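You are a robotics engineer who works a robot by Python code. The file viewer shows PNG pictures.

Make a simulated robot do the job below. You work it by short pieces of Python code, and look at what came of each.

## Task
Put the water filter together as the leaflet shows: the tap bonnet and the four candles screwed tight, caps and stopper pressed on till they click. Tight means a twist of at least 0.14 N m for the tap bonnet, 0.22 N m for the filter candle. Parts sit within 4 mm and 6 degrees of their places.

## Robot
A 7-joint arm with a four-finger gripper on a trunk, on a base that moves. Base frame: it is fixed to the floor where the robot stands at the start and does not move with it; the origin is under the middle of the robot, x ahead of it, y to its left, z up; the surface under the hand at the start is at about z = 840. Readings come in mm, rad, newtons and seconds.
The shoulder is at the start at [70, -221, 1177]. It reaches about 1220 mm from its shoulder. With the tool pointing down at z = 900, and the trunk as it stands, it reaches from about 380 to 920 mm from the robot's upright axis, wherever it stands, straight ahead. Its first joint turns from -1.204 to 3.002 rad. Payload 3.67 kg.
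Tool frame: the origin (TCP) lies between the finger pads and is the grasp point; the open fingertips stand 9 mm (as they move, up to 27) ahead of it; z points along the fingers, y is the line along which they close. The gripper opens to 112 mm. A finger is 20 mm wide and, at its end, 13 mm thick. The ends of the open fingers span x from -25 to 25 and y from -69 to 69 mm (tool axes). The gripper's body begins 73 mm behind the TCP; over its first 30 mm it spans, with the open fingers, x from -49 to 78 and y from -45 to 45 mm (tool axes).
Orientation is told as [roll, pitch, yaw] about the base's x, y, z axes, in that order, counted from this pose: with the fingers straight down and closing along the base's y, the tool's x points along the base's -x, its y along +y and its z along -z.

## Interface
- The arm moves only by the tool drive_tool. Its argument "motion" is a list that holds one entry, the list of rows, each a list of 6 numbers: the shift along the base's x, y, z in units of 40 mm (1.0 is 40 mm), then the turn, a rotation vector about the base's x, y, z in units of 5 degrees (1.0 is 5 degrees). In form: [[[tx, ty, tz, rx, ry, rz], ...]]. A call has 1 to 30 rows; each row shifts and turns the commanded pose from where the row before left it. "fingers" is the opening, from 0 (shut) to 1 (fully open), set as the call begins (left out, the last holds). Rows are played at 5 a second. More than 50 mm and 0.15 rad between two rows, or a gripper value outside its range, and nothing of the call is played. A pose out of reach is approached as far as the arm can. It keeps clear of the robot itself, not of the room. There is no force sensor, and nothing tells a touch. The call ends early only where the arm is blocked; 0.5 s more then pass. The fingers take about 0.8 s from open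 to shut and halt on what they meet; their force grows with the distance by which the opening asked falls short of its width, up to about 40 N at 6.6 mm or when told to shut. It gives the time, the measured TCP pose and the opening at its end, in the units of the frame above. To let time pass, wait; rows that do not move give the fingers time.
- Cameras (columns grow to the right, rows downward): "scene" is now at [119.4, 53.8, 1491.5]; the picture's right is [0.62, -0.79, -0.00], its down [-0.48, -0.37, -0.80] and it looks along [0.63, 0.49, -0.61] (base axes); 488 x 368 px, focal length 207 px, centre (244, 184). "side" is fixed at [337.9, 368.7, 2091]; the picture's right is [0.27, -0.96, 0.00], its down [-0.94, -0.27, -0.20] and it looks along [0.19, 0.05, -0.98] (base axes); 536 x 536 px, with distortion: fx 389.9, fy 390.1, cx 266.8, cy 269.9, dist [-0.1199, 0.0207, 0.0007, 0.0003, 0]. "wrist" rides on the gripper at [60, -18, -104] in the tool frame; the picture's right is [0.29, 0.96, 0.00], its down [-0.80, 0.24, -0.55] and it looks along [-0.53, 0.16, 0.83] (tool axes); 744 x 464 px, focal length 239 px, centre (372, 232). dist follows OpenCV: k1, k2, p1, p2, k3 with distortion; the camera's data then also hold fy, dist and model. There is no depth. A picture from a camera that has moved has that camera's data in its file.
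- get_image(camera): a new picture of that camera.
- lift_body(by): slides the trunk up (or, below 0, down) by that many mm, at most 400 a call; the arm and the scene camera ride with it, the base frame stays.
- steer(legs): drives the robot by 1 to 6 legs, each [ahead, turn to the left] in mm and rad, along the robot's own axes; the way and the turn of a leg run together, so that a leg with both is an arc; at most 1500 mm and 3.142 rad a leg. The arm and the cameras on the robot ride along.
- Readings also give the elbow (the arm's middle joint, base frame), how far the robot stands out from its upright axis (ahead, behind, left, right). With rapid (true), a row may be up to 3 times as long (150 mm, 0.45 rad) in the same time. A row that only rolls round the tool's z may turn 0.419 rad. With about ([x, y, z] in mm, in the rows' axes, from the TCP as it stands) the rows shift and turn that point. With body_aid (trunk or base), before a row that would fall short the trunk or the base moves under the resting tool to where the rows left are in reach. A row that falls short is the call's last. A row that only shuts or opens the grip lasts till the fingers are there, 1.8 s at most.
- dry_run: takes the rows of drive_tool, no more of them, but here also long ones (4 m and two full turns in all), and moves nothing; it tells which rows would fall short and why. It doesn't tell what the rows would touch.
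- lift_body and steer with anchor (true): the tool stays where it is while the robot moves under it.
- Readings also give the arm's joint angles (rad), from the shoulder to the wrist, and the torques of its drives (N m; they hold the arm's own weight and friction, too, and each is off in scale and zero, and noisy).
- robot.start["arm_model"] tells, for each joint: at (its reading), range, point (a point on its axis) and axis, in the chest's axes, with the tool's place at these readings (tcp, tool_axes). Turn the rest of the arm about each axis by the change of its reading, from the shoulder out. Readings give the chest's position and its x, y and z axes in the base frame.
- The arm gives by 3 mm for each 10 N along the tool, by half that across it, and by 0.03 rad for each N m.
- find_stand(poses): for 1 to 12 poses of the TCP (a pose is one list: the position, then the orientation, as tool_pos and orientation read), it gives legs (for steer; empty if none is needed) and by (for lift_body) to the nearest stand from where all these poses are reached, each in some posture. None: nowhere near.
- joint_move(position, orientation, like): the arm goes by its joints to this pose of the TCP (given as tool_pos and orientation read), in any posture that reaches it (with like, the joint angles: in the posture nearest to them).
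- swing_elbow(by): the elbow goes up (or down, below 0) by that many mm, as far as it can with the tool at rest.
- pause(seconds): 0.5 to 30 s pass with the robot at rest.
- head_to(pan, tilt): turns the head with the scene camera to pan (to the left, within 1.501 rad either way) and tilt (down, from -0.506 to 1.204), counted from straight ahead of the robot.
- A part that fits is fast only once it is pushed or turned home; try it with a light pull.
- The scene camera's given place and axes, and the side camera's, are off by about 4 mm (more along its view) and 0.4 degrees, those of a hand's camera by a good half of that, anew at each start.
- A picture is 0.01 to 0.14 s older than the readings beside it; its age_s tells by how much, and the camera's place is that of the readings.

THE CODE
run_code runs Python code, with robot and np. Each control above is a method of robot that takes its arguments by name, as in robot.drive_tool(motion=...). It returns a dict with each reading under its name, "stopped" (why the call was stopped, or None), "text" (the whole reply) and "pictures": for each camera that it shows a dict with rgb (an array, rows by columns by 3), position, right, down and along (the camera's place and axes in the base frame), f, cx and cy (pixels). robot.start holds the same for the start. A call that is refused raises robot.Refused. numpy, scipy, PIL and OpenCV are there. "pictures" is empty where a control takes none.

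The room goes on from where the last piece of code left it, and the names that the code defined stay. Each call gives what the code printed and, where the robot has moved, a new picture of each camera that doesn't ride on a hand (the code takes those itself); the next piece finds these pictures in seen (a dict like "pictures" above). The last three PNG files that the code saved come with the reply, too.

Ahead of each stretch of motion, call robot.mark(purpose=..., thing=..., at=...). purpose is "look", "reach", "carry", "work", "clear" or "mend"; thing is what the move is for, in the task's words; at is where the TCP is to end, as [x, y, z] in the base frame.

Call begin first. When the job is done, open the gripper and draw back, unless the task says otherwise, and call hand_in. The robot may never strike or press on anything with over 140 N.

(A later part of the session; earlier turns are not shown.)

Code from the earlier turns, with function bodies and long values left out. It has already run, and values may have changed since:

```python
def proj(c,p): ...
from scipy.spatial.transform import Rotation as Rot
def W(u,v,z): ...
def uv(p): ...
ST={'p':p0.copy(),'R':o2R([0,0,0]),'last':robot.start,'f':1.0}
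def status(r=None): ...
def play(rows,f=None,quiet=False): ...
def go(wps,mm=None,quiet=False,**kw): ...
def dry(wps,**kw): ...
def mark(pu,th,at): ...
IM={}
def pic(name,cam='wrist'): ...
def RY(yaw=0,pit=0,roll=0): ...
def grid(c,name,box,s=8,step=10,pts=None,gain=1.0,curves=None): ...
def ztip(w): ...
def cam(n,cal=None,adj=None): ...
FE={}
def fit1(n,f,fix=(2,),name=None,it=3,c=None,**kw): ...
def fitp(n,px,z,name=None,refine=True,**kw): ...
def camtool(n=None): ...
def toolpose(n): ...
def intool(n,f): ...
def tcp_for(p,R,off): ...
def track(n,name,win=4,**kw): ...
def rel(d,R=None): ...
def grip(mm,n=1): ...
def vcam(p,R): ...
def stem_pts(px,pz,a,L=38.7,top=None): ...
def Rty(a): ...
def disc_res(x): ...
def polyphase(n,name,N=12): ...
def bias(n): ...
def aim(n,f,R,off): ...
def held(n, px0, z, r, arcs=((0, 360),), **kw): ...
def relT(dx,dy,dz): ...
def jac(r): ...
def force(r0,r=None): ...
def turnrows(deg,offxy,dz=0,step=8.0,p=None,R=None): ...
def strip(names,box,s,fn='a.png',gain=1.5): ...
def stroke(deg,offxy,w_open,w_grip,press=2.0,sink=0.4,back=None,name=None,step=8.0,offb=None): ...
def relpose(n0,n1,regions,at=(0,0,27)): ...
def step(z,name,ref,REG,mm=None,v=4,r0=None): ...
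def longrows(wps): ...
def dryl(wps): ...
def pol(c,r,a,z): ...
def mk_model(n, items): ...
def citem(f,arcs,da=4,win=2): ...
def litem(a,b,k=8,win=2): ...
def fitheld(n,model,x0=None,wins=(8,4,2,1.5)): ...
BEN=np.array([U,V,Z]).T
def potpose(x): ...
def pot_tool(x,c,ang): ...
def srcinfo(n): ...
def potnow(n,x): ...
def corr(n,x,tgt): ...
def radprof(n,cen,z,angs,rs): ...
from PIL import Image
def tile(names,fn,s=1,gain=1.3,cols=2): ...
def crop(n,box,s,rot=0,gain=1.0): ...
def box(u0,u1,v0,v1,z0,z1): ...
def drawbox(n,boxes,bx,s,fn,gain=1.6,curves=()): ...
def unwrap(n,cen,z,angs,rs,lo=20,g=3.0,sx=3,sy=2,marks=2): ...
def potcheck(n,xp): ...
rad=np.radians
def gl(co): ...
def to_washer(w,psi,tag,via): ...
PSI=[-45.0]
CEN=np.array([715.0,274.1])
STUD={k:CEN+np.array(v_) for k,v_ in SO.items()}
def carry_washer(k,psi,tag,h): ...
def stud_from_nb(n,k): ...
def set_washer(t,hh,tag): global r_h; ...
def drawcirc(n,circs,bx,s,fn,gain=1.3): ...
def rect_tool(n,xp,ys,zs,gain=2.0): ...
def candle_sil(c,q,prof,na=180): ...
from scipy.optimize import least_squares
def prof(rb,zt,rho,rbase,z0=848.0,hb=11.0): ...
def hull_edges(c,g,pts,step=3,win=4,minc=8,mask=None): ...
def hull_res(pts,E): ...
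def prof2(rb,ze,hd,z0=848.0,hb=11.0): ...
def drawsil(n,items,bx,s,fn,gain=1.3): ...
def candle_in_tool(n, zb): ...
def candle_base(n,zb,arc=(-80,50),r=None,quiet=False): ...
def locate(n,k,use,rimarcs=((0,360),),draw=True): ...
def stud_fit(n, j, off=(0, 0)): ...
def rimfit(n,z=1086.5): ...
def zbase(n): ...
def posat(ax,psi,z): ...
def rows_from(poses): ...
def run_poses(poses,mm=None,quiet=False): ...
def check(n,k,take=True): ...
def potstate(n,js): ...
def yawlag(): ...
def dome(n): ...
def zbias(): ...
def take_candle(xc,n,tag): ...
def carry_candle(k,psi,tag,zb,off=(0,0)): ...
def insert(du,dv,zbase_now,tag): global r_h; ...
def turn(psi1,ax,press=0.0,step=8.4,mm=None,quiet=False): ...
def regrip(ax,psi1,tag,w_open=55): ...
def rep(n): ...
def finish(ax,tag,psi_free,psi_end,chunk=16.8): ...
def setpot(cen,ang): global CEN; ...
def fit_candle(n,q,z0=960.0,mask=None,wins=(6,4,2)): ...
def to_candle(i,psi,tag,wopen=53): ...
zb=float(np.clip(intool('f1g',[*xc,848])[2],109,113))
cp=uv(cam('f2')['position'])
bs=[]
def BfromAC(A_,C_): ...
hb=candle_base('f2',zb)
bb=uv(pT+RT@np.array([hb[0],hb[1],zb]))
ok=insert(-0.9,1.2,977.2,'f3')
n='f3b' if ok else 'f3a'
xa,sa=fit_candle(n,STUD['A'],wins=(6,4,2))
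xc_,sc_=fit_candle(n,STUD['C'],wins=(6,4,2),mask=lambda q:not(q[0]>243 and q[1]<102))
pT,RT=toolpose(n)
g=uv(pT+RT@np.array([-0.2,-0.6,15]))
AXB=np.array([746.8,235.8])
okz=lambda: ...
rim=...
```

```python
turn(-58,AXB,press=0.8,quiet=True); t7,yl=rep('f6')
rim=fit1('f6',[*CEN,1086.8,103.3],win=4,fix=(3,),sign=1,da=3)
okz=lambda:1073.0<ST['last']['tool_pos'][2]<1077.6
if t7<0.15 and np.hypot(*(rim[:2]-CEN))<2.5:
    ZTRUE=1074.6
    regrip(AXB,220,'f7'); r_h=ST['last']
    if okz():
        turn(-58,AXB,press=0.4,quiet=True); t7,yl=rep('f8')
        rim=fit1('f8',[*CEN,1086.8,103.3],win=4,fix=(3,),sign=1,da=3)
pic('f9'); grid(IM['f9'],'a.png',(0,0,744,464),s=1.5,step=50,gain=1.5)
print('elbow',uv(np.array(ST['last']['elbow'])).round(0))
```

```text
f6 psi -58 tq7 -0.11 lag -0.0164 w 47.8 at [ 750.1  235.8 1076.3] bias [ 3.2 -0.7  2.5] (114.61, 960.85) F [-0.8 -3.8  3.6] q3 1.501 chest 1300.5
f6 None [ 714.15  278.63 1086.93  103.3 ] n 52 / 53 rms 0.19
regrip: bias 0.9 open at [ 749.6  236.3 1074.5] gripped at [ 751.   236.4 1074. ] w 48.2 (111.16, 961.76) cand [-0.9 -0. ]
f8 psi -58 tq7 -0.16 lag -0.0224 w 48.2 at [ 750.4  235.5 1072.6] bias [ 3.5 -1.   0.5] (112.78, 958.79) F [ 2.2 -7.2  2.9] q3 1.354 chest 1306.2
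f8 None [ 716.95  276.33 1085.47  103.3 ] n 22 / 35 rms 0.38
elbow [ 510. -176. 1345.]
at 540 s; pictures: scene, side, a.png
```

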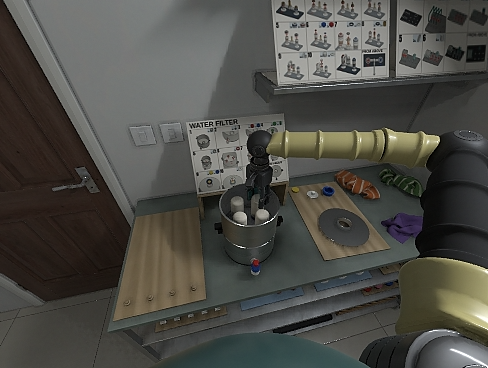

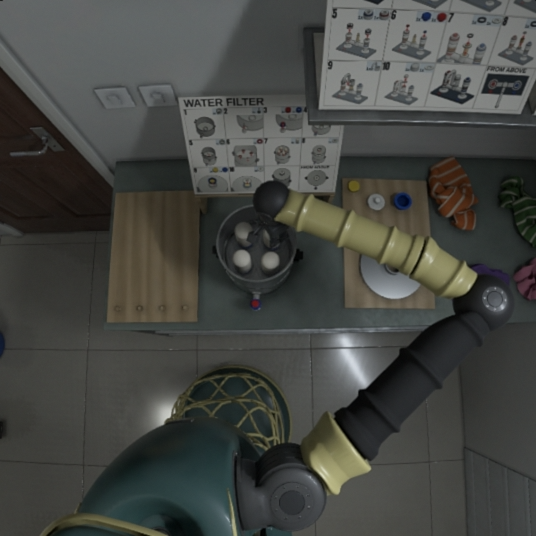

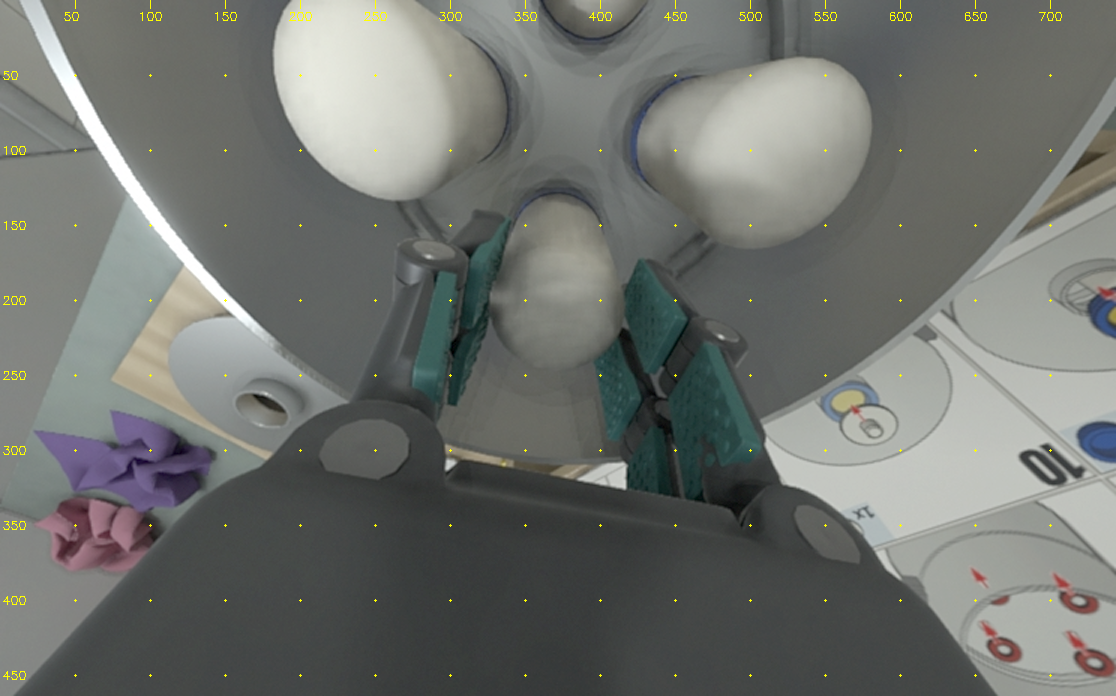

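```python
rim=fit1('f8',[714,279,1086.8,103.3],win=3,fix=(2,3),sign=1,da=2); rim=fit1('f8',rim,win=2,fix=(3,),sign=1,da=2)
xa,_=fit_candle('f8',STUD['A']); xd,_=fit_candle('f8',STUD['D']); print((xa+xd)/2,np.degrees(np.arctan2(*(xa-xd)[::-1]))-45)
def finish(ax,tag,psi_free,psi_end,chunk=16.8):
    turn(psi_free,ax,press=0.4,quiet=True); t7,y0=rep(tag+'_'); hits=0; i=0
    while PSI[0]>psi_end+1 and hits<2:
        turn(max(psi_end,PSI[0]-chunk),ax,quiet=True); t7,yl=rep(f'{tag}_{i}'); i+=1
        hits+=int(t7>0.2 and yl-y0>0.009)
    return hits
if np.hypot(*((xa+xd)/2-CEN))<2.5:
    ZTRUE=1075.0
    regrip(AXB,220,'f10'); r_h=ST['last']
    if okz():
        hits=finish(AXB,'f11',-8,-76); print(hits)
pic('f12'); grid(IM['f12'],'a.png',(0,0,744,464),s=1.5,step=50,gain=1.5)
xa,_=fit_candle('f12',STUD['A']); xd,_=fit_candle('f12',STUD['D']); print((xa+xd)/2,np.degrees(np.arctan2(*(xa-xd)[::-1]))-45)
```

```text
f8 None [ 713.82  276.72 1086.8   103.3 ] n 51 / 70 rms 0.45
f8 None [ 712.87  277.7  1087.41  103.3 ] n 57 / 79 rms 0.36
f8 candle [757.57 316.04] 200 0.22
f8 candle [670.3  242.72] 174 0.27
[713.93807496 279.38129532] -4.964106047258916
regrip: bias 0.9 open at [ 750.8  237.7 1074.3] gripped at [ 749.9  236.6 1074.3] w 48.3 (111.64, 962.77) cand [-0.8  0.3]
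f11_ psi -8 tq7 -0.19 lag -0.0211 w 48.3 at [ 749.8  235.8 1073.6] bias [ 3.4 -0.6  1.1] (111.79, 961.31) F [-1.5 -3.5  1.7] q3 1.436 chest 1308.1
f11_0 psi -25 tq7 -0.12 lag -0.0139 w 48.3 at [ 750.   235.9 1073.6] bias [ 3.4 -0.5  1.1] (112.35, 960.0) F [-0.5 -3.6  0.9] q3 1.417 chest 1299.9
f11_1 psi -42 tq7 0.43 lag -0.0047 w 48.2 at [ 750.3  235.7 1073.4] bias [ 3.5 -0.8  0.9] (114.29, 958.32) F [-1.6 -2.6 -1.4] q3 1.442 chest 1305.1
f11_2 psi -58 tq7 0.45 lag -0.0054 w 48.1 at [ 750.3  236.  1073.4] bias [ 3.3 -0.4  0.9] (113.89, 958.29) F [-0.4 -1.3  1.1] q3 1.436 chest 1302.5
2
f12 candle [757.41 315.64] 201 0.37
f12 candle [669.88 241.85] 172 0.33
[713.64822703 278.74381523] -4.86774567989076
at 555 s; pictures: scene, side, a.png
```

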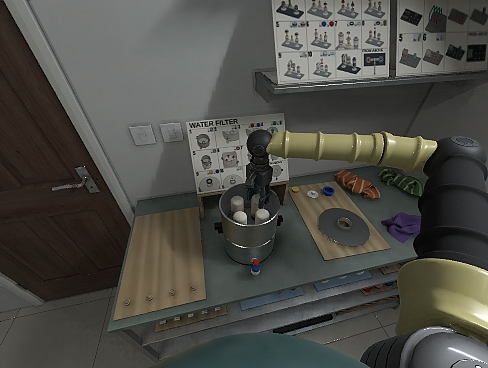

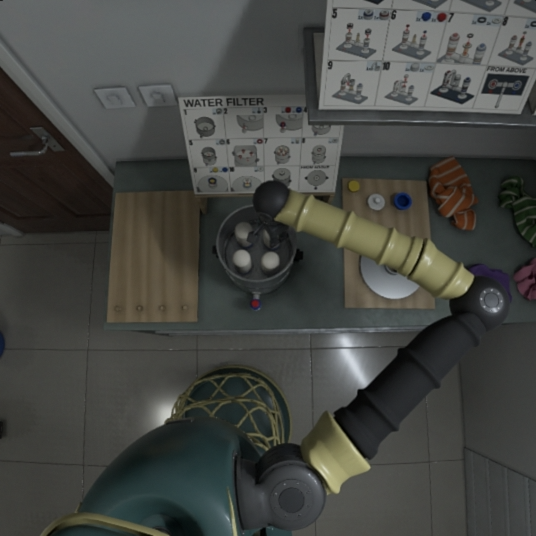

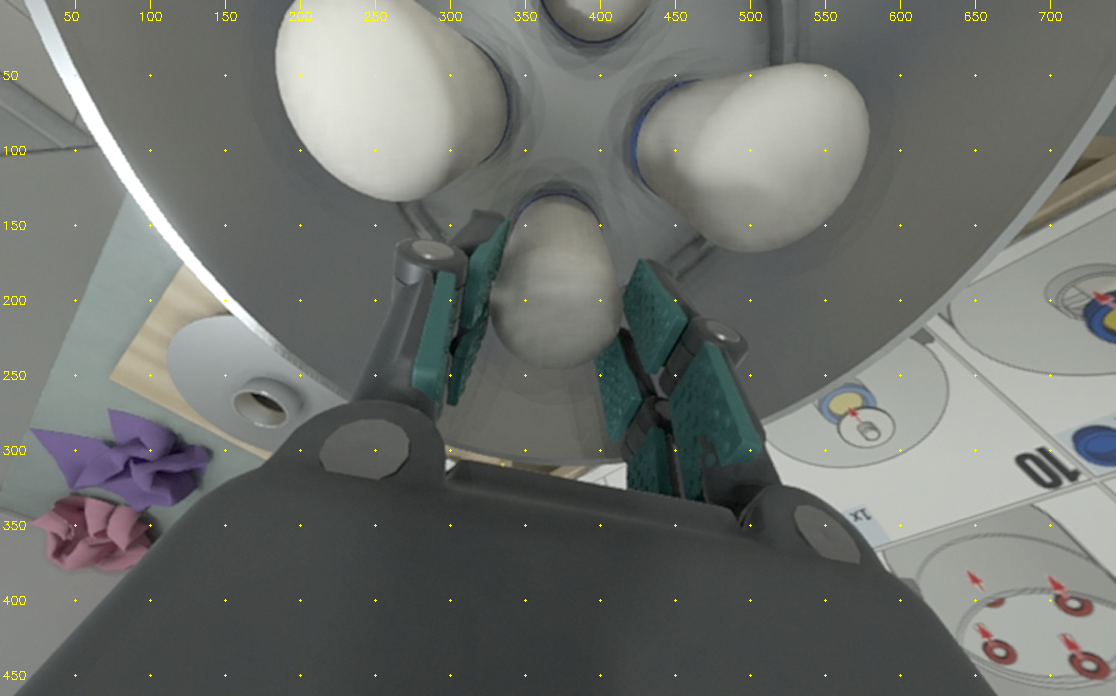

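```python
T_=Image.new('RGB',(1600,1400))
T_.paste(crop('d11',(620,100,744,290),4,0,1.25),(0,0))
T_.paste(crop('d2',(565,20,700,120),4,0,1.2),(510,0))
T_.paste(crop('f2',(580,0,744,270),3,0,1.2),(1080,0))
T_.paste(crop('c12_1',(580,0,744,230),3,0,1.3),(0,770))
T_.paste(crop('c6',(110,195,260,310),4,0,1.4),(500,420))
T_.paste(crop('b0',(300,180,420,320),4,0,1.5),(500,890))
T_.paste(crop('c1',(520,235,600,325),6,0,1.5),(1080,830))
T_.save('a.png')
for k in ['lid_out','neck_in','cup_top','cup_in','stop_top','stop_knob','yel_top']: print(k,np.round(FE[k],1))
```

```text
lid_out [ 690.3 -159.8  859.1  108.1]
neck_in [ 688.3 -162.1  885.    25.9]
cup_top [ 910.  -211.4  872.9   29.8]
cup_in [ 910.  -211.6  872.9   21.4]
stop_top [ 913.  -123.5  858.4   28.9]
stop_knob [ 913.  -123.5  873.5    8.3]
yel_top [971.7 -50.5 858.2  19.5]
at 555 s; pictures: a.png
```

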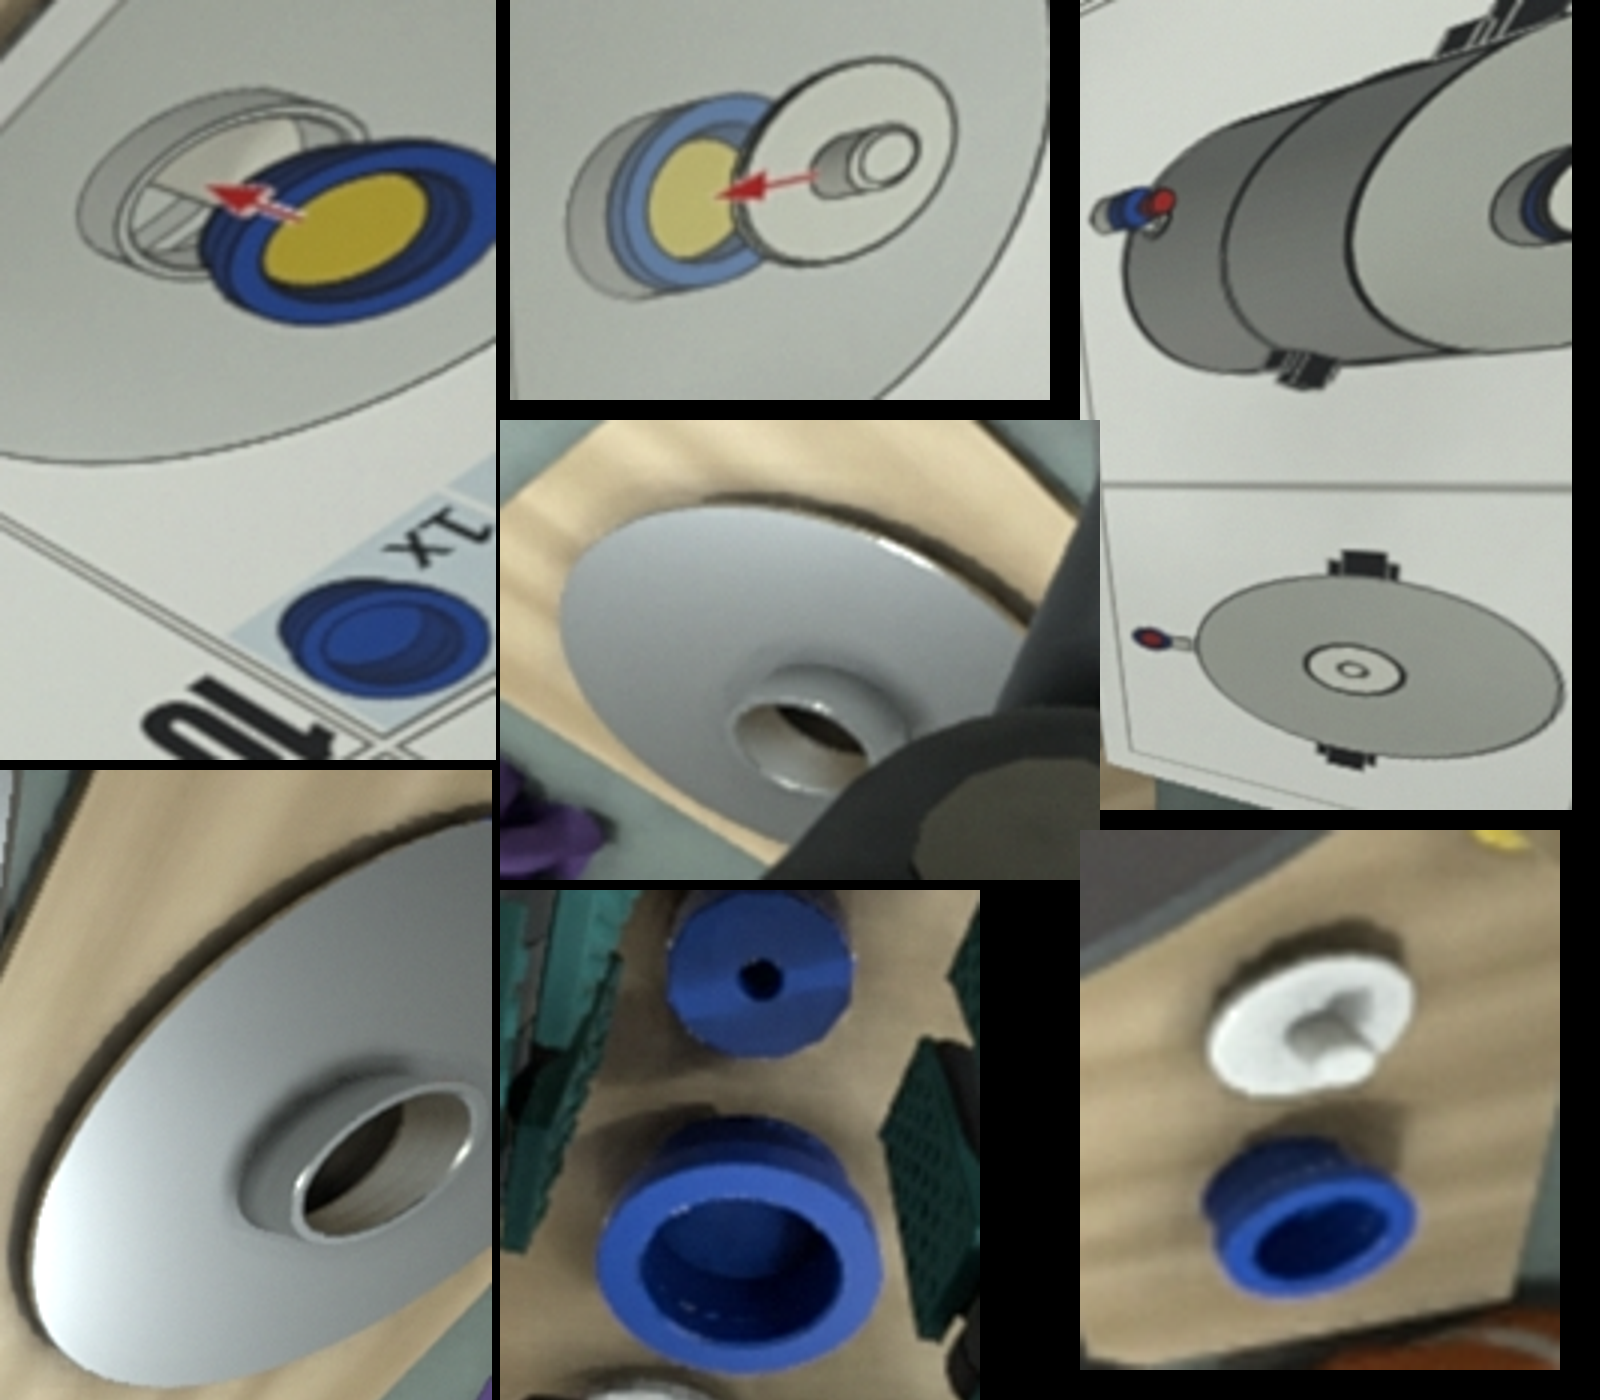

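```python
p0=ST['p'].copy()
mark('clear','filter candle',p0+[0,0,75])
play([[0.]*6],54/112,True); b=zbias(); print('bias',b,'lag',yawlag())
ST['p']=ST['p']+np.array([0,0,b-0.8]); p0=ST['p'].copy()
go([(np.array([p0[0],p0[1],1125.]),None),(W(745,222,1165),RY(rad(-50)))],v=25); PSI[0]=-50
pic('h0')
RL=RY(rad(-20))
ph=tcp_for(W(690.3,-159.8,885),RL,np.array([-0.8,-0.8,24+22]))-BEN@np.array([3.0,0.3,0.8])
wps=[(W(720,60,1150),RY(rad(-38))),(ph+[0,0,70],RL),(ph,RL)]
dry(wps,blend=30)
rim=fit1('h0',[*CEN,1086.8,103.3],win=4,fix=(3,),sign=1,da=3,name='up3_in')
for k in 'ABCD':
    try: fit_candle('h0',STUD[k],wins=(4,2))
    except Exception as e: print(k,e)
grid(IM['h0'],'a.png',(0,0,744,464),s=2,step=50,gain=1.4)
```

```text
bias 0.7789697314990462 lag -0.015436642086745575
t 556.9 uvz [ 748.1  223.1 1165.7] cmd [ 745.  222. 1165.] o [ 0.003 -0.006 -0.587] dR [-0.001 -0.007 -0.011] open 53.7 stopped None
  q [1.77, 1.08, 1.508, 2.056, -1.443, -1.628, 1.984] tq [36.45, -6.14, 18.59, -3.41, 0.03, 0.31, -0.24] chest z 1302.7
15 every row is in reach
h0 up3_in [ 714.    279.16 1084.94  103.3 ] n 63 / 67 rms 0.2
h0 candle [757.32 315.51] 123 0.16
h0 candle [750.26 235.62] 102 0.19
h0 candle [676.03 321.28] 44 0.61
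h0 candle [670.41 242.42] 114 0.15
at 557 s; pictures: scene, side, a.png
```

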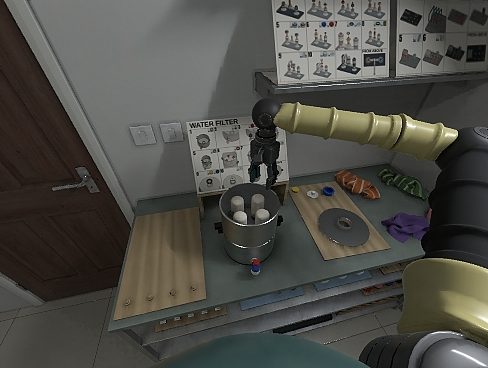

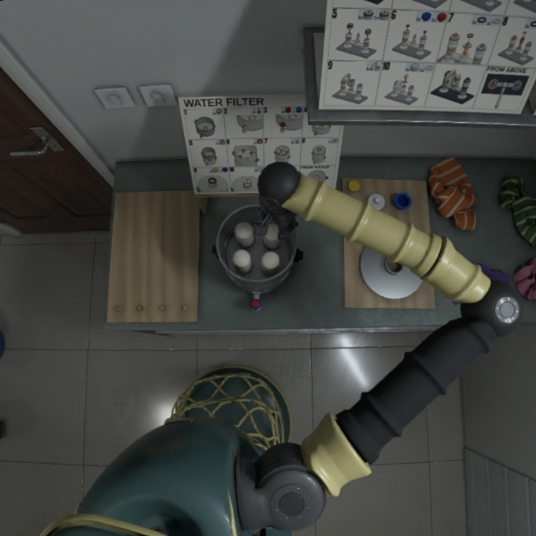

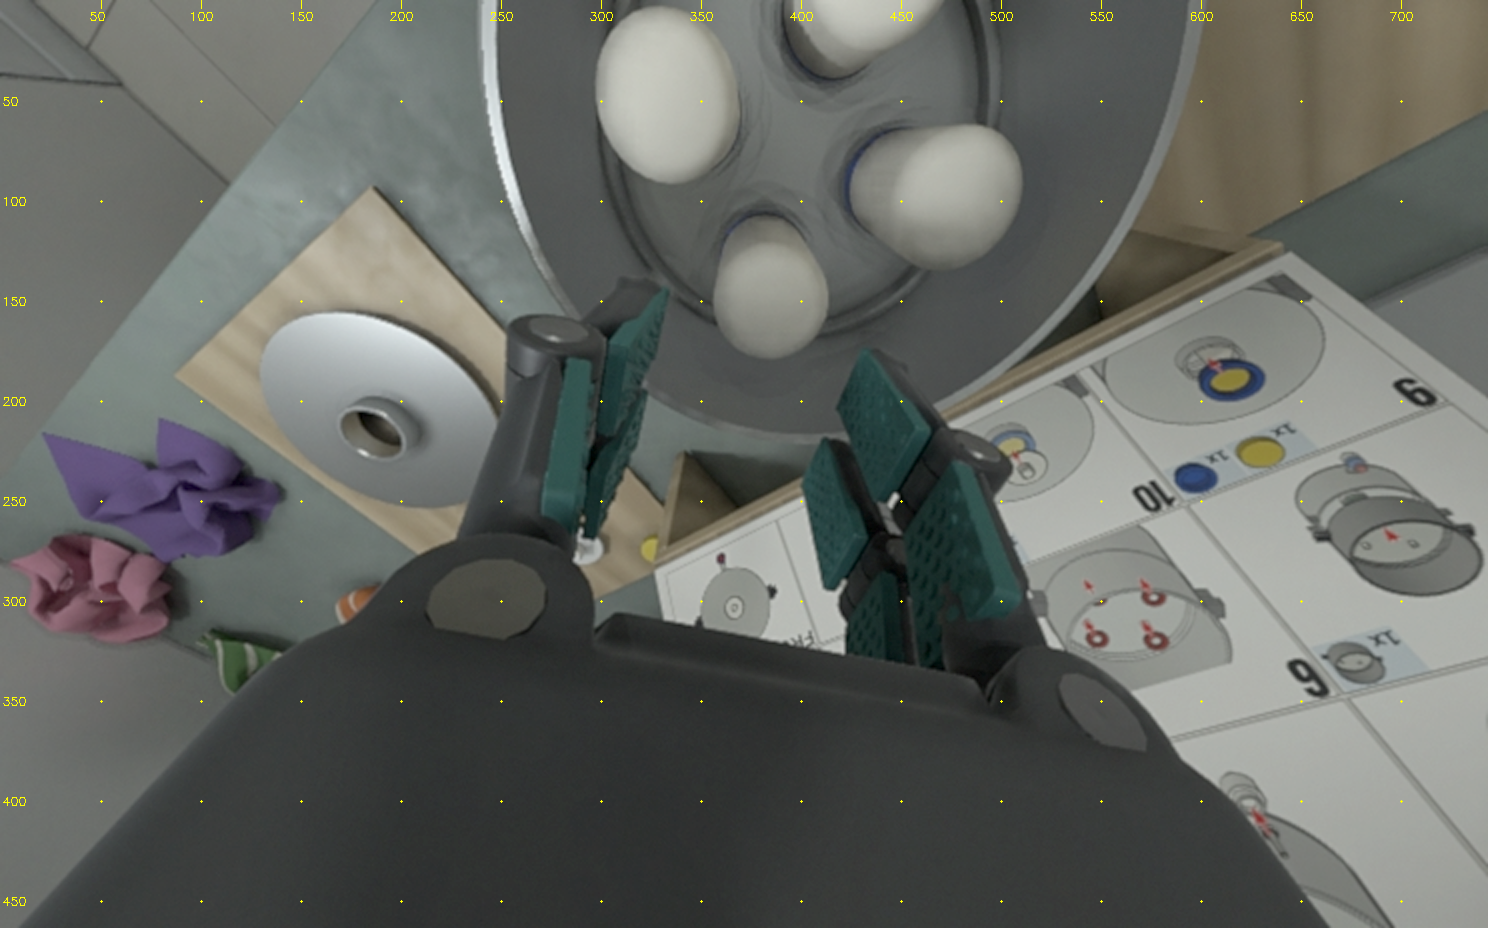

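```python
setpot((713.8,279.0),-5.0)
mark('reach','lid',ph-[0,0,43])
go(wps,blend=30,mm=74); PSI[0]=-20
pic('h1'); print('elbow',uv(np.array(ST['last']['elbow'])).round(0))
lo=fit1('h1',FE['lid_out'],win=4,da=3,name='lid_out')
ni=fit1('h1',[lo[0],lo[1],885,26],win=3)
drawcirc('h1',[(lo,'red'),(ni,'lime')],(130,0,630,330),3,'a.png',1.3)
```

```text
t 561.1 uvz [ 689.3 -155.5  932.3] cmd [ 686.8 -159.1  930.2] o [-0.004 -0.002 -0.074] dR [-0.004 -0.002 -0.022] open 73.8 stopped None
  q [1.595, 1.607, 1.251, 1.883, -1.677, -1.292, 0.787] tq [17.31, -3.1, 18.56, -0.98, 0.04, 0.23, -0.15] chest z 1307.3
elbow [ 252. -295. 1295.]
h1 lid_out [ 689.14 -159.31  859.09  107.89] n 75 / 82 rms 0.18
h1 None [ 688.66 -159.36  885.     26.07] n 60 / 71 rms 0.4
at 561 s; pictures: scene, side, a.png
```

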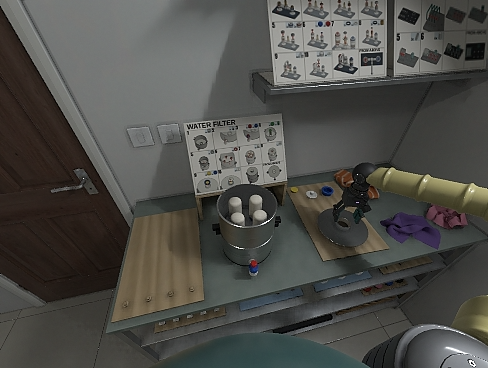

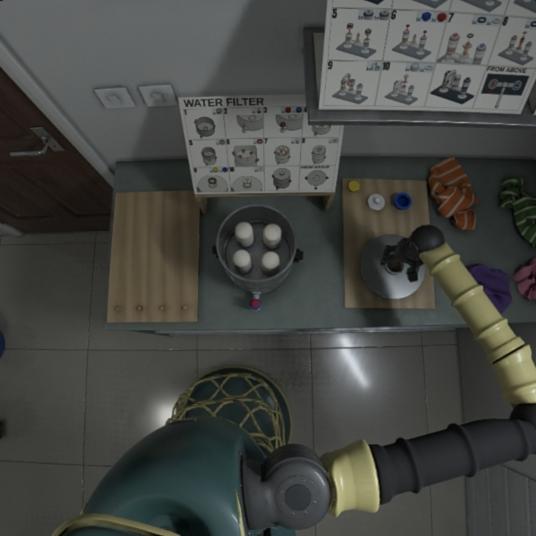

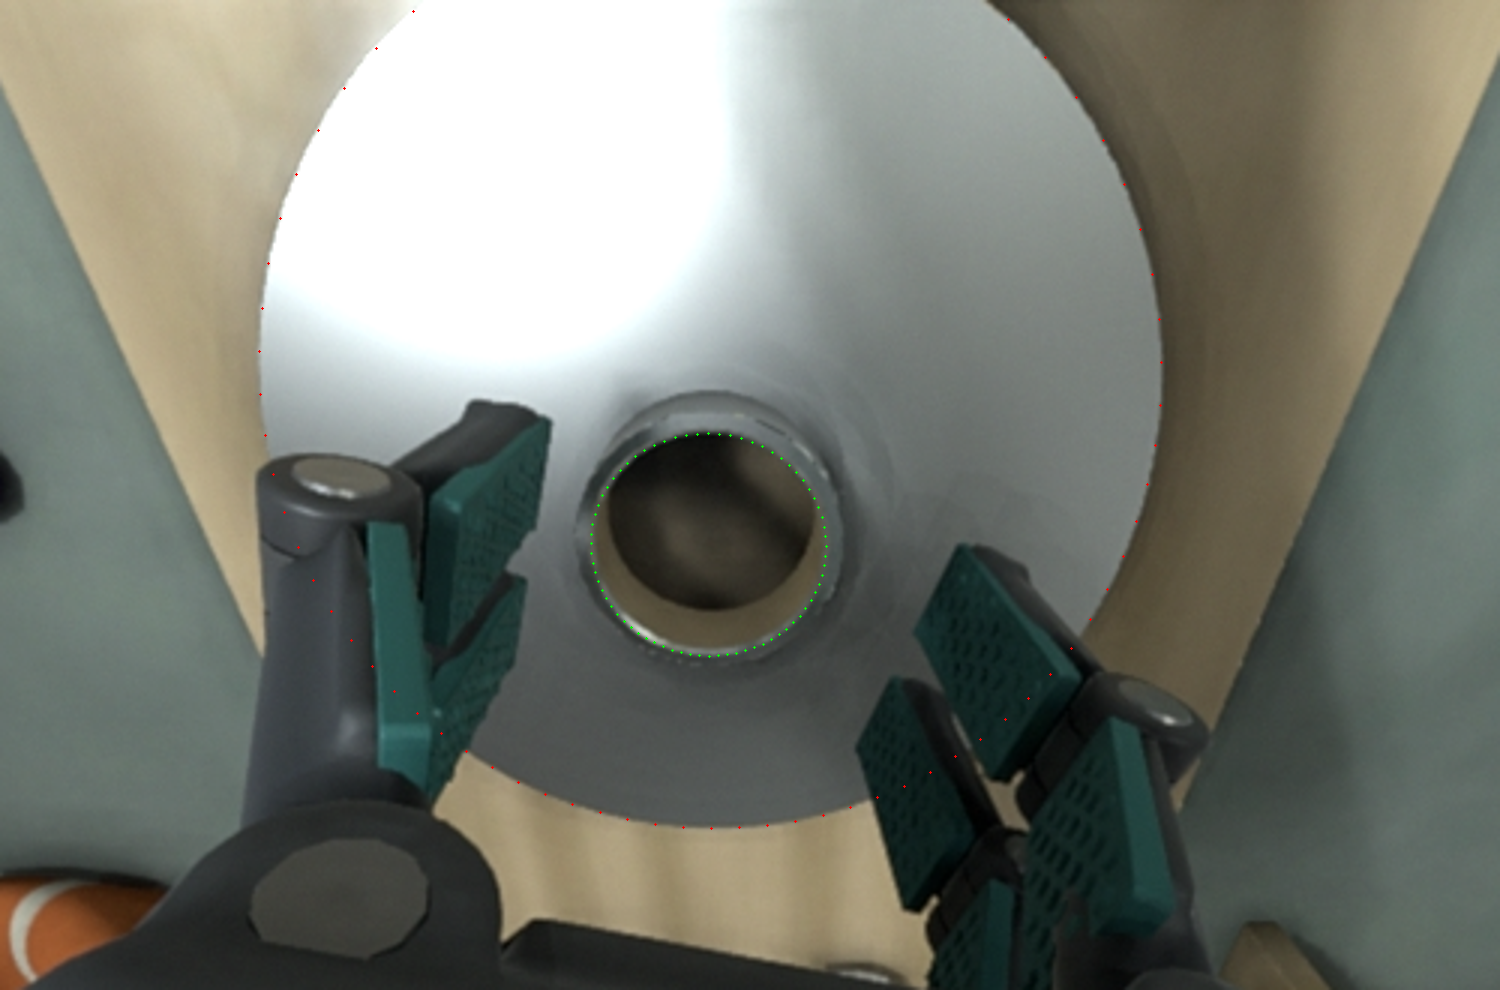

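```python
c=cam('h1'); cp=uv(c['position']); a0=np.degrees(np.arctan2(cp[1]+159.3,cp[0]-689.1)); print(cp,a0)
def zfit(n,cen,r,z0,arcs,win=3,sign=0):
    return fit1(n,[*cen,z0,r],fix=(0,1,3),arcs=arcs,win=win,da=3)
zfit('h1',lo[:2],26.1,884,((0,360),))
zfit('h1',lo[:2],26.1,858,((a0+130,a0+230),),win=5)
zfit('h1',lo[:2],29.3,864,((a0-35,a0+35),),win=4)
fit1('h1',[*lo[:2],884,29.3],fix=(0,1,2),arcs=((a0+60,a0+300),),win=2)
drawcirc('h1',[((*lo[:2],884,29.3),'red'),((*lo[:2],884,26.1),'lime'),((*lo[:2],860,29.3),'cyan'),((*lo[:2],858,26.1),'yellow')],(310,115,425,235),10,'a.png',1.5)
```

```text
[ 627.12387954 -150.30413455 1035.33309029] 171.74116697854282
h1 None [ 689.14 -159.31  884.07   26.1 ] n 88 / 118 rms 0.37
h1 None [ 689.14 -159.31  859.81   26.1 ] n 34 / 34 rms 0.09
h1 None [ 689.14 -159.31  854.55   29.3 ] n 24 / 24 rms 0.25
h1 None [ 689.14 -159.31  884.     29.55] n 30 / 44 rms 0.48
at 561 s; pictures: a.png
```

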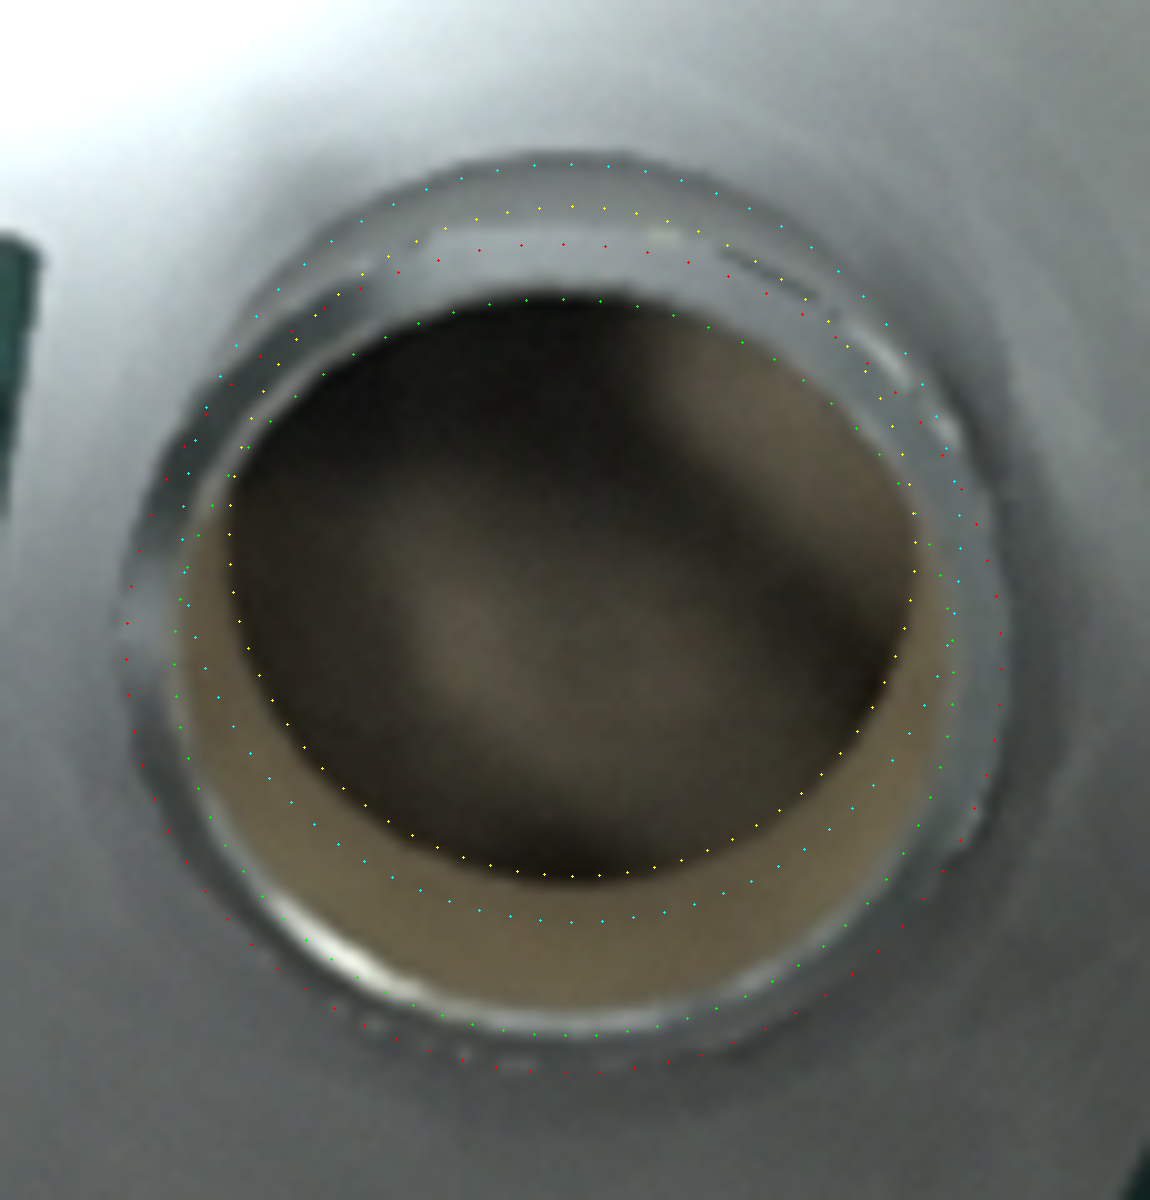

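```python
print(ztip(59))
Rr=ST['R'].copy()
pg=aim('h1',[689.1,-159.3,867.0],Rr,np.array([-0.8,-0.8,ztip(59)]))
go([(pg,Rr)],v=14)
pic('h2o'); play([[0.]*6],0.0,True); status(); pic('h2g')
for n in ('h2o','h2g'):
    lo=fit1(n,[689.1,-159.3,859.1,107.9],win=4,da=3); print(intool(n,lo[:3]).round(2))
strip(['h2o','h2g'],(270,100,480,290),3.7,gain=1.4)
```

```text
25.074190301128958
t 563.1 uvz [ 688.4 -160.9  891.1] cmd [ 686.1 -162.1  890.3] o [-0.001  0.    -0.074] dR [-0.001  0.    -0.022] open 73.8 stopped None
  q [1.562, 1.583, 1.196, 1.84, -1.684, -1.203, 0.77] tq [19.77, -1.72, 18.9, -0.12, -0.03, 0.08, 0.04] chest z 1307.1
t 564.2 uvz [ 688.2 -160.7  892.4] cmd [ 686.1 -162.1  890.3] o [ 0.001  0.001 -0.074] dR [ 0.001  0.001 -0.022] open 59.5 stopped None
  q [1.566, 1.585, 1.197, 1.847, -1.686, -1.208, 0.775] tq [20.56, -0.94, 18.99, 0.42, -0.09, 0.14, -0.04] chest z 1306.7
h2o None [ 689.11 -159.56  859.1   107.56] n 74 / 79 rms 0.21
[ 0.14  1.24 31.14]
h2g None [ 688.54 -161.54  859.1   107.85] n 74 / 77 rms 0.2
[-0.23 -0.53 32.36]
at 564 s; pictures: scene, side, a.png
```

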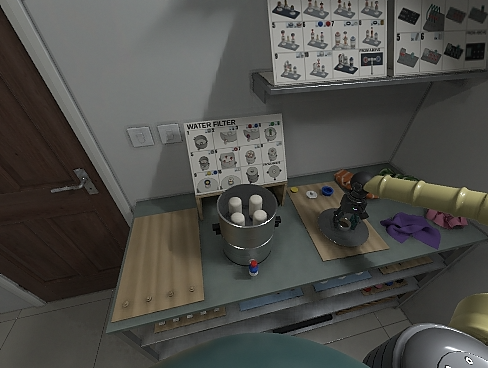

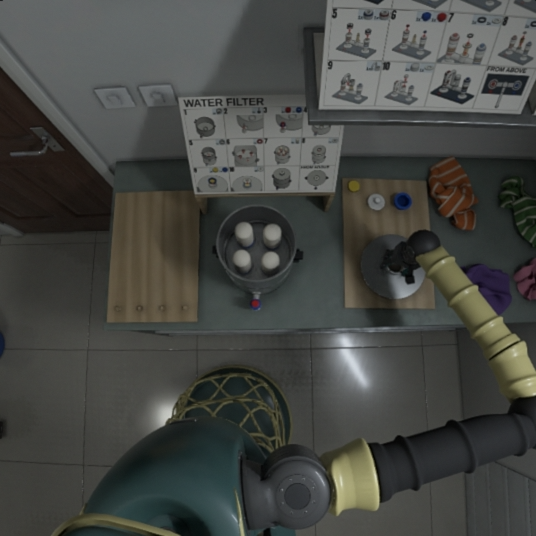

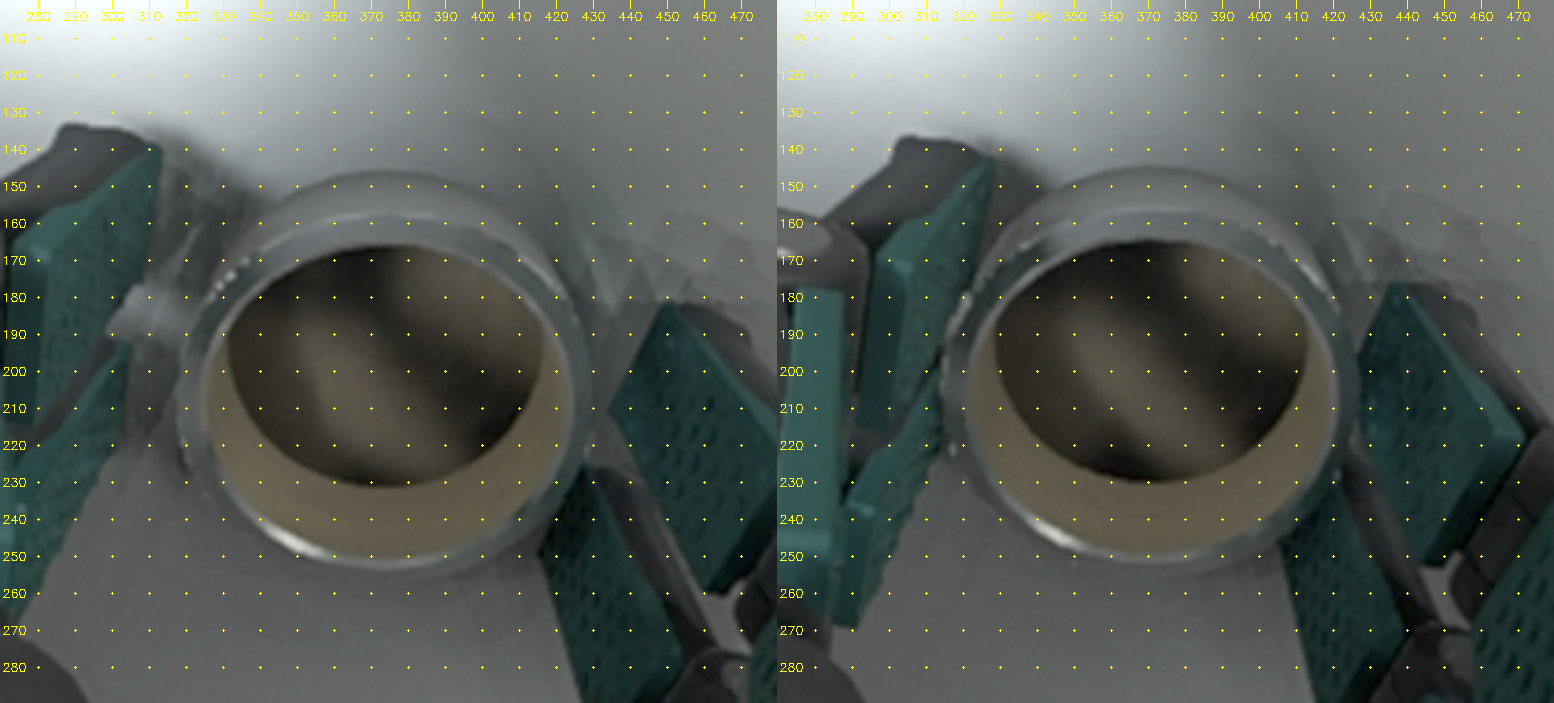

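```python
HL=np.array([-0.25,-0.5,43.5])
RP=RY(rad(-20))
ph=tcp_for(W(713.8,219,1086.5+17),RP,HL)-BEN@np.array([3.0,1.2,0.8])
p0=ST['p'].copy()
wps=[(p0+[0,0,70],None),(W(698,-10,1125),RP),(W(704,60,1156),RP),(ph,RP)]
dry(wps,blend=30)
mark('carry','lid',W(711,278,1119))
go([(p0+[0,0,10],None)],v=8,quiet=True)
go(wps,blend=30,v=35)
pic('h3')
rim=fit1('h3',[*CEN,1086.5,103.3],win=4,fix=(2,3),sign=1,da=2,arcs=((25,165),))
rimo=fit1('h3',[*CEN,1086.0,108.2],win=3,fix=(2,3),sign=-1,da=2,arcs=((25,165),))
def lid_in_tool(n):
    c=camtool(); g=IM[n]['rgb'].astype(float)
    def sil(x):
        t=np.linspace(0,2*np.pi,240,endpoint=False); X=107.9*np.cos(t); Y=107.9*np.sin(t)
        return np.array(proj(c,np.c_[x[0]+X,x[1]+Y,x[2]+x[3]/100*X+x[4]/100*Y]))
    x=np.array([-0.25,-0.5,32.4,0,0])
    E=hull_edges(c,g,sil(x),step=4,win=3,minc=6,mask=lambda q:q[1]<150 or (q[0]>480 and q[1]<205) or (325<q[0]<400 and 280<q[1]<318))
    r_=least_squares(lambda x:np.r_[hull_res(sil(x),E),x[3:]*0.5],x,loss='soft_l1',f_scale=0.2)
    print(n,'lid in tool',r_.x.round(2),len(E),np.median(np.abs(r_.fun)).round(2)); return r_.x
xl0=lid_in_tool('h2g'); xl=lid_in_tool('h3')
pT,RT=toolpose('h3'); print('foot',uv(pT+RT@HL).round(2),'axis',(BEN.T@RT[:,2]).round(4))
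drawcirc('h3',[(rim,'red'),(rimo,'lime')],(0,0,744,464),2,'a.png',1.3)
```

```text
16 every row is in reach
t 570.0 uvz [ 714.2  219.9 1146.6] cmd [ 710.7  218.4 1146.2] o [ 0.004  0.002 -0.072] dR [ 0.004  0.002 -0.02 ] open 59.3 stopped None
  q [1.752, 1.126, 1.496, 2.142, -1.457, -1.6, 1.506] tq [34.67, -6.97, 18.15, -3.08, 0.12, -0.02, -0.13] chest z 1305.8
h3 None [ 713.49  279.02 1086.5   103.3 ] n 56 / 56 rms 0.2
h3 None [ 713.16  278.73 1086.    108.2 ] n 53 / 54 rms 0.23
h2g lid in tool [-0.31 -0.72 32.5  -0.03 -0.24] 111 0.12
h3 lid in tool [ 0.13 -0.59 32.53 -0.42 -0.33] 106 0.09
foot [ 713.56  219.92 1102.58] axis [-0.0013  0.0034 -1.    ]
at 570 s; pictures: scene, side, a.png
```

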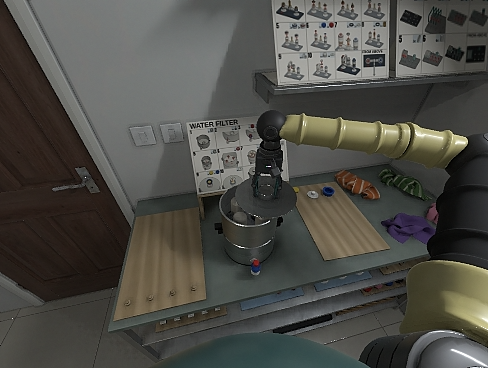

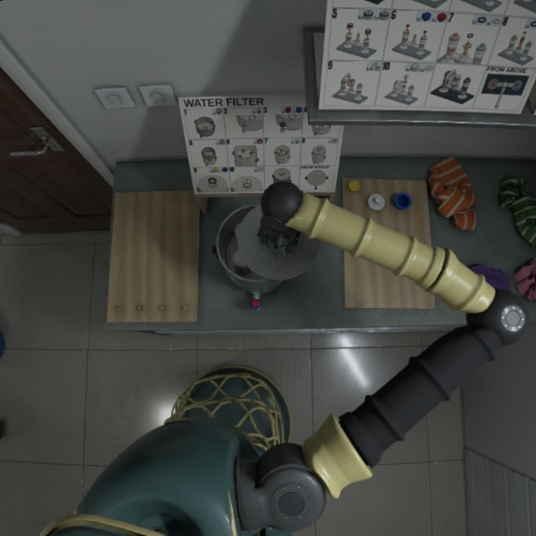

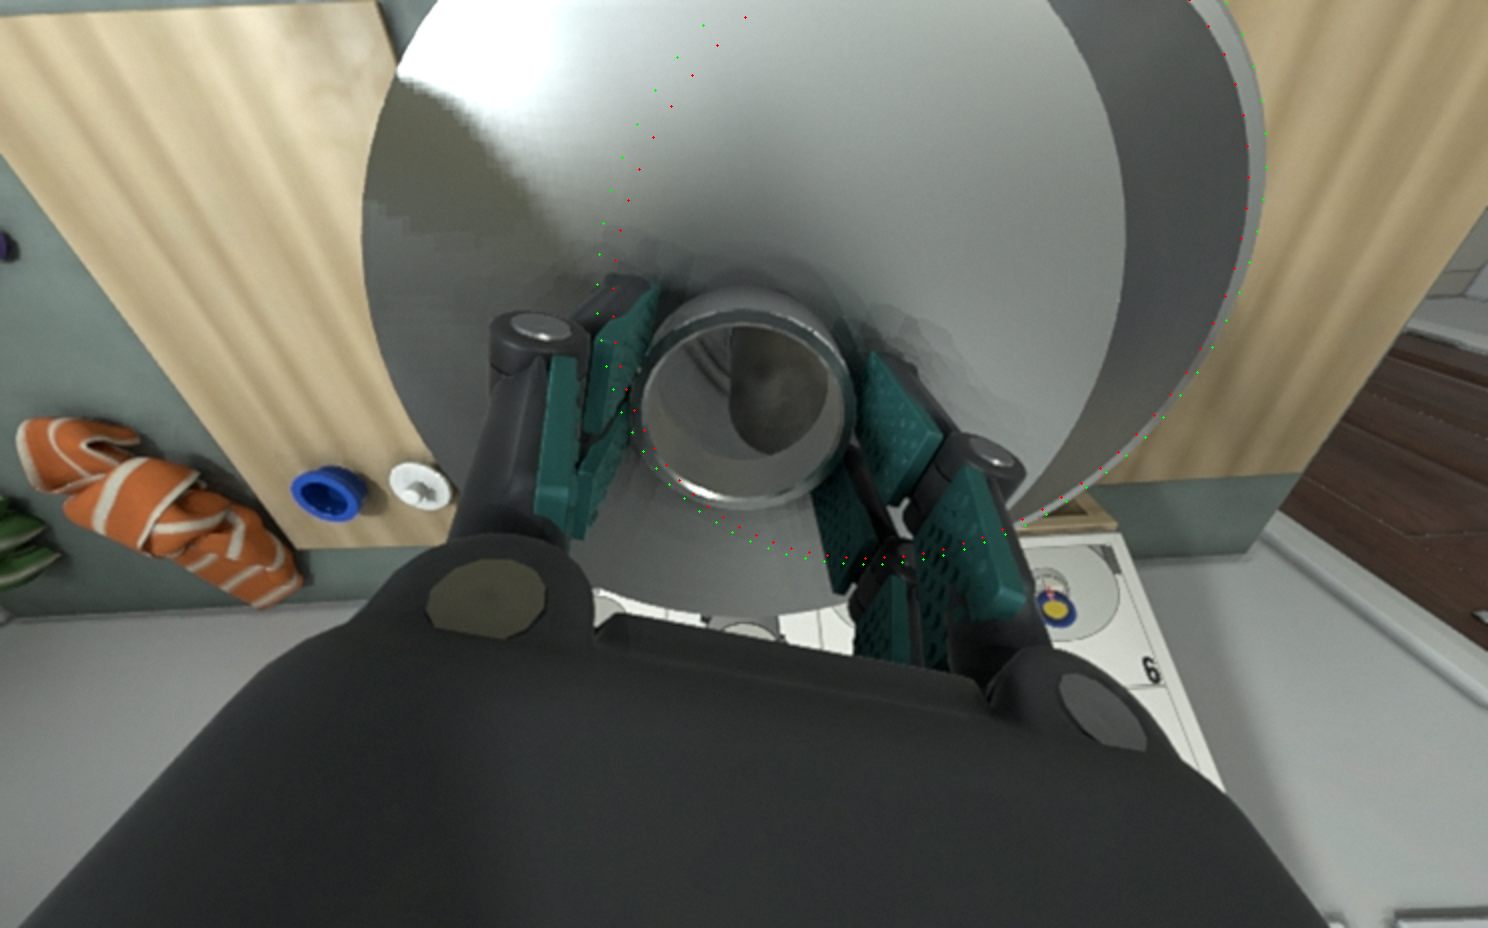

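```python
pT,RT=toolpose('h3'); HL=np.array([0.0,-0.55,43.5]); foot=pT+RT@HL
footc=ST['p']+ST['R']@HL            # same point, in command terms
dB=foot-footc
def lidpose(u,v,z,tilt):
    R=Rot.from_rotvec(BEN@np.array([-tilt,0,0])).as_matrix()@RP
    return W(u,v,z)-dB-R@HL,R
r_h=ST['last']
go([lidpose(713.4,270,1097,0.024),lidpose(713.4,276.3,1091,0.027),lidpose(713.4,276.3,1086.3,0.027)],v=12)
def lidrep(n):
    pic(n); pT,RT=toolpose(n); x=lid_in_tool(n)
    print('foot',uv(pT+RT@HL).round(2),'axis',(BEN.T@RT[:,2]).round(4),'F',force(r_h))
    for k in ('stop_top','cup_top'):
        try: fit1(n,FE[k],win=4,fix=(2,3))
        except Exception as e: pass
    pic('s'+n,'scene'); crop('s'+n,(205,160,295,280),9,0,1.6).save('b.png')
lidrep('h4')
```

```text
t 572.1 uvz [ 712.8  277.6 1129.9] cmd [ 710.8  275.9 1129.9] o [-0.024 -0.01  -0.065] dR [ 0.001 -0.001 -0.013] open 59.3 stopped None
  q [1.735, 1.007, 1.478, 2.138, -1.484, -1.588, 1.609] tq [38.79, -3.98, 17.68, -2.04, -0.01, -0.03, -0.13] chest z 1305.8
h4 lid in tool [ 0.44 -0.65 32.65 -0.27 -0.32] 107 0.13
foot [ 713.4   275.59 1085.76] axis [ 0.0007 -0.0259 -0.9997] F [ 0.4  1.5 -1.5]
h4 None [ 911.46 -120.69  858.41   28.86] n 70 / 72 rms 0.22
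h4 None [ 908.43 -207.45  872.92   29.81] n 69 / 71 rms 0.27
at 572 s; pictures: scene, side, b.png
```

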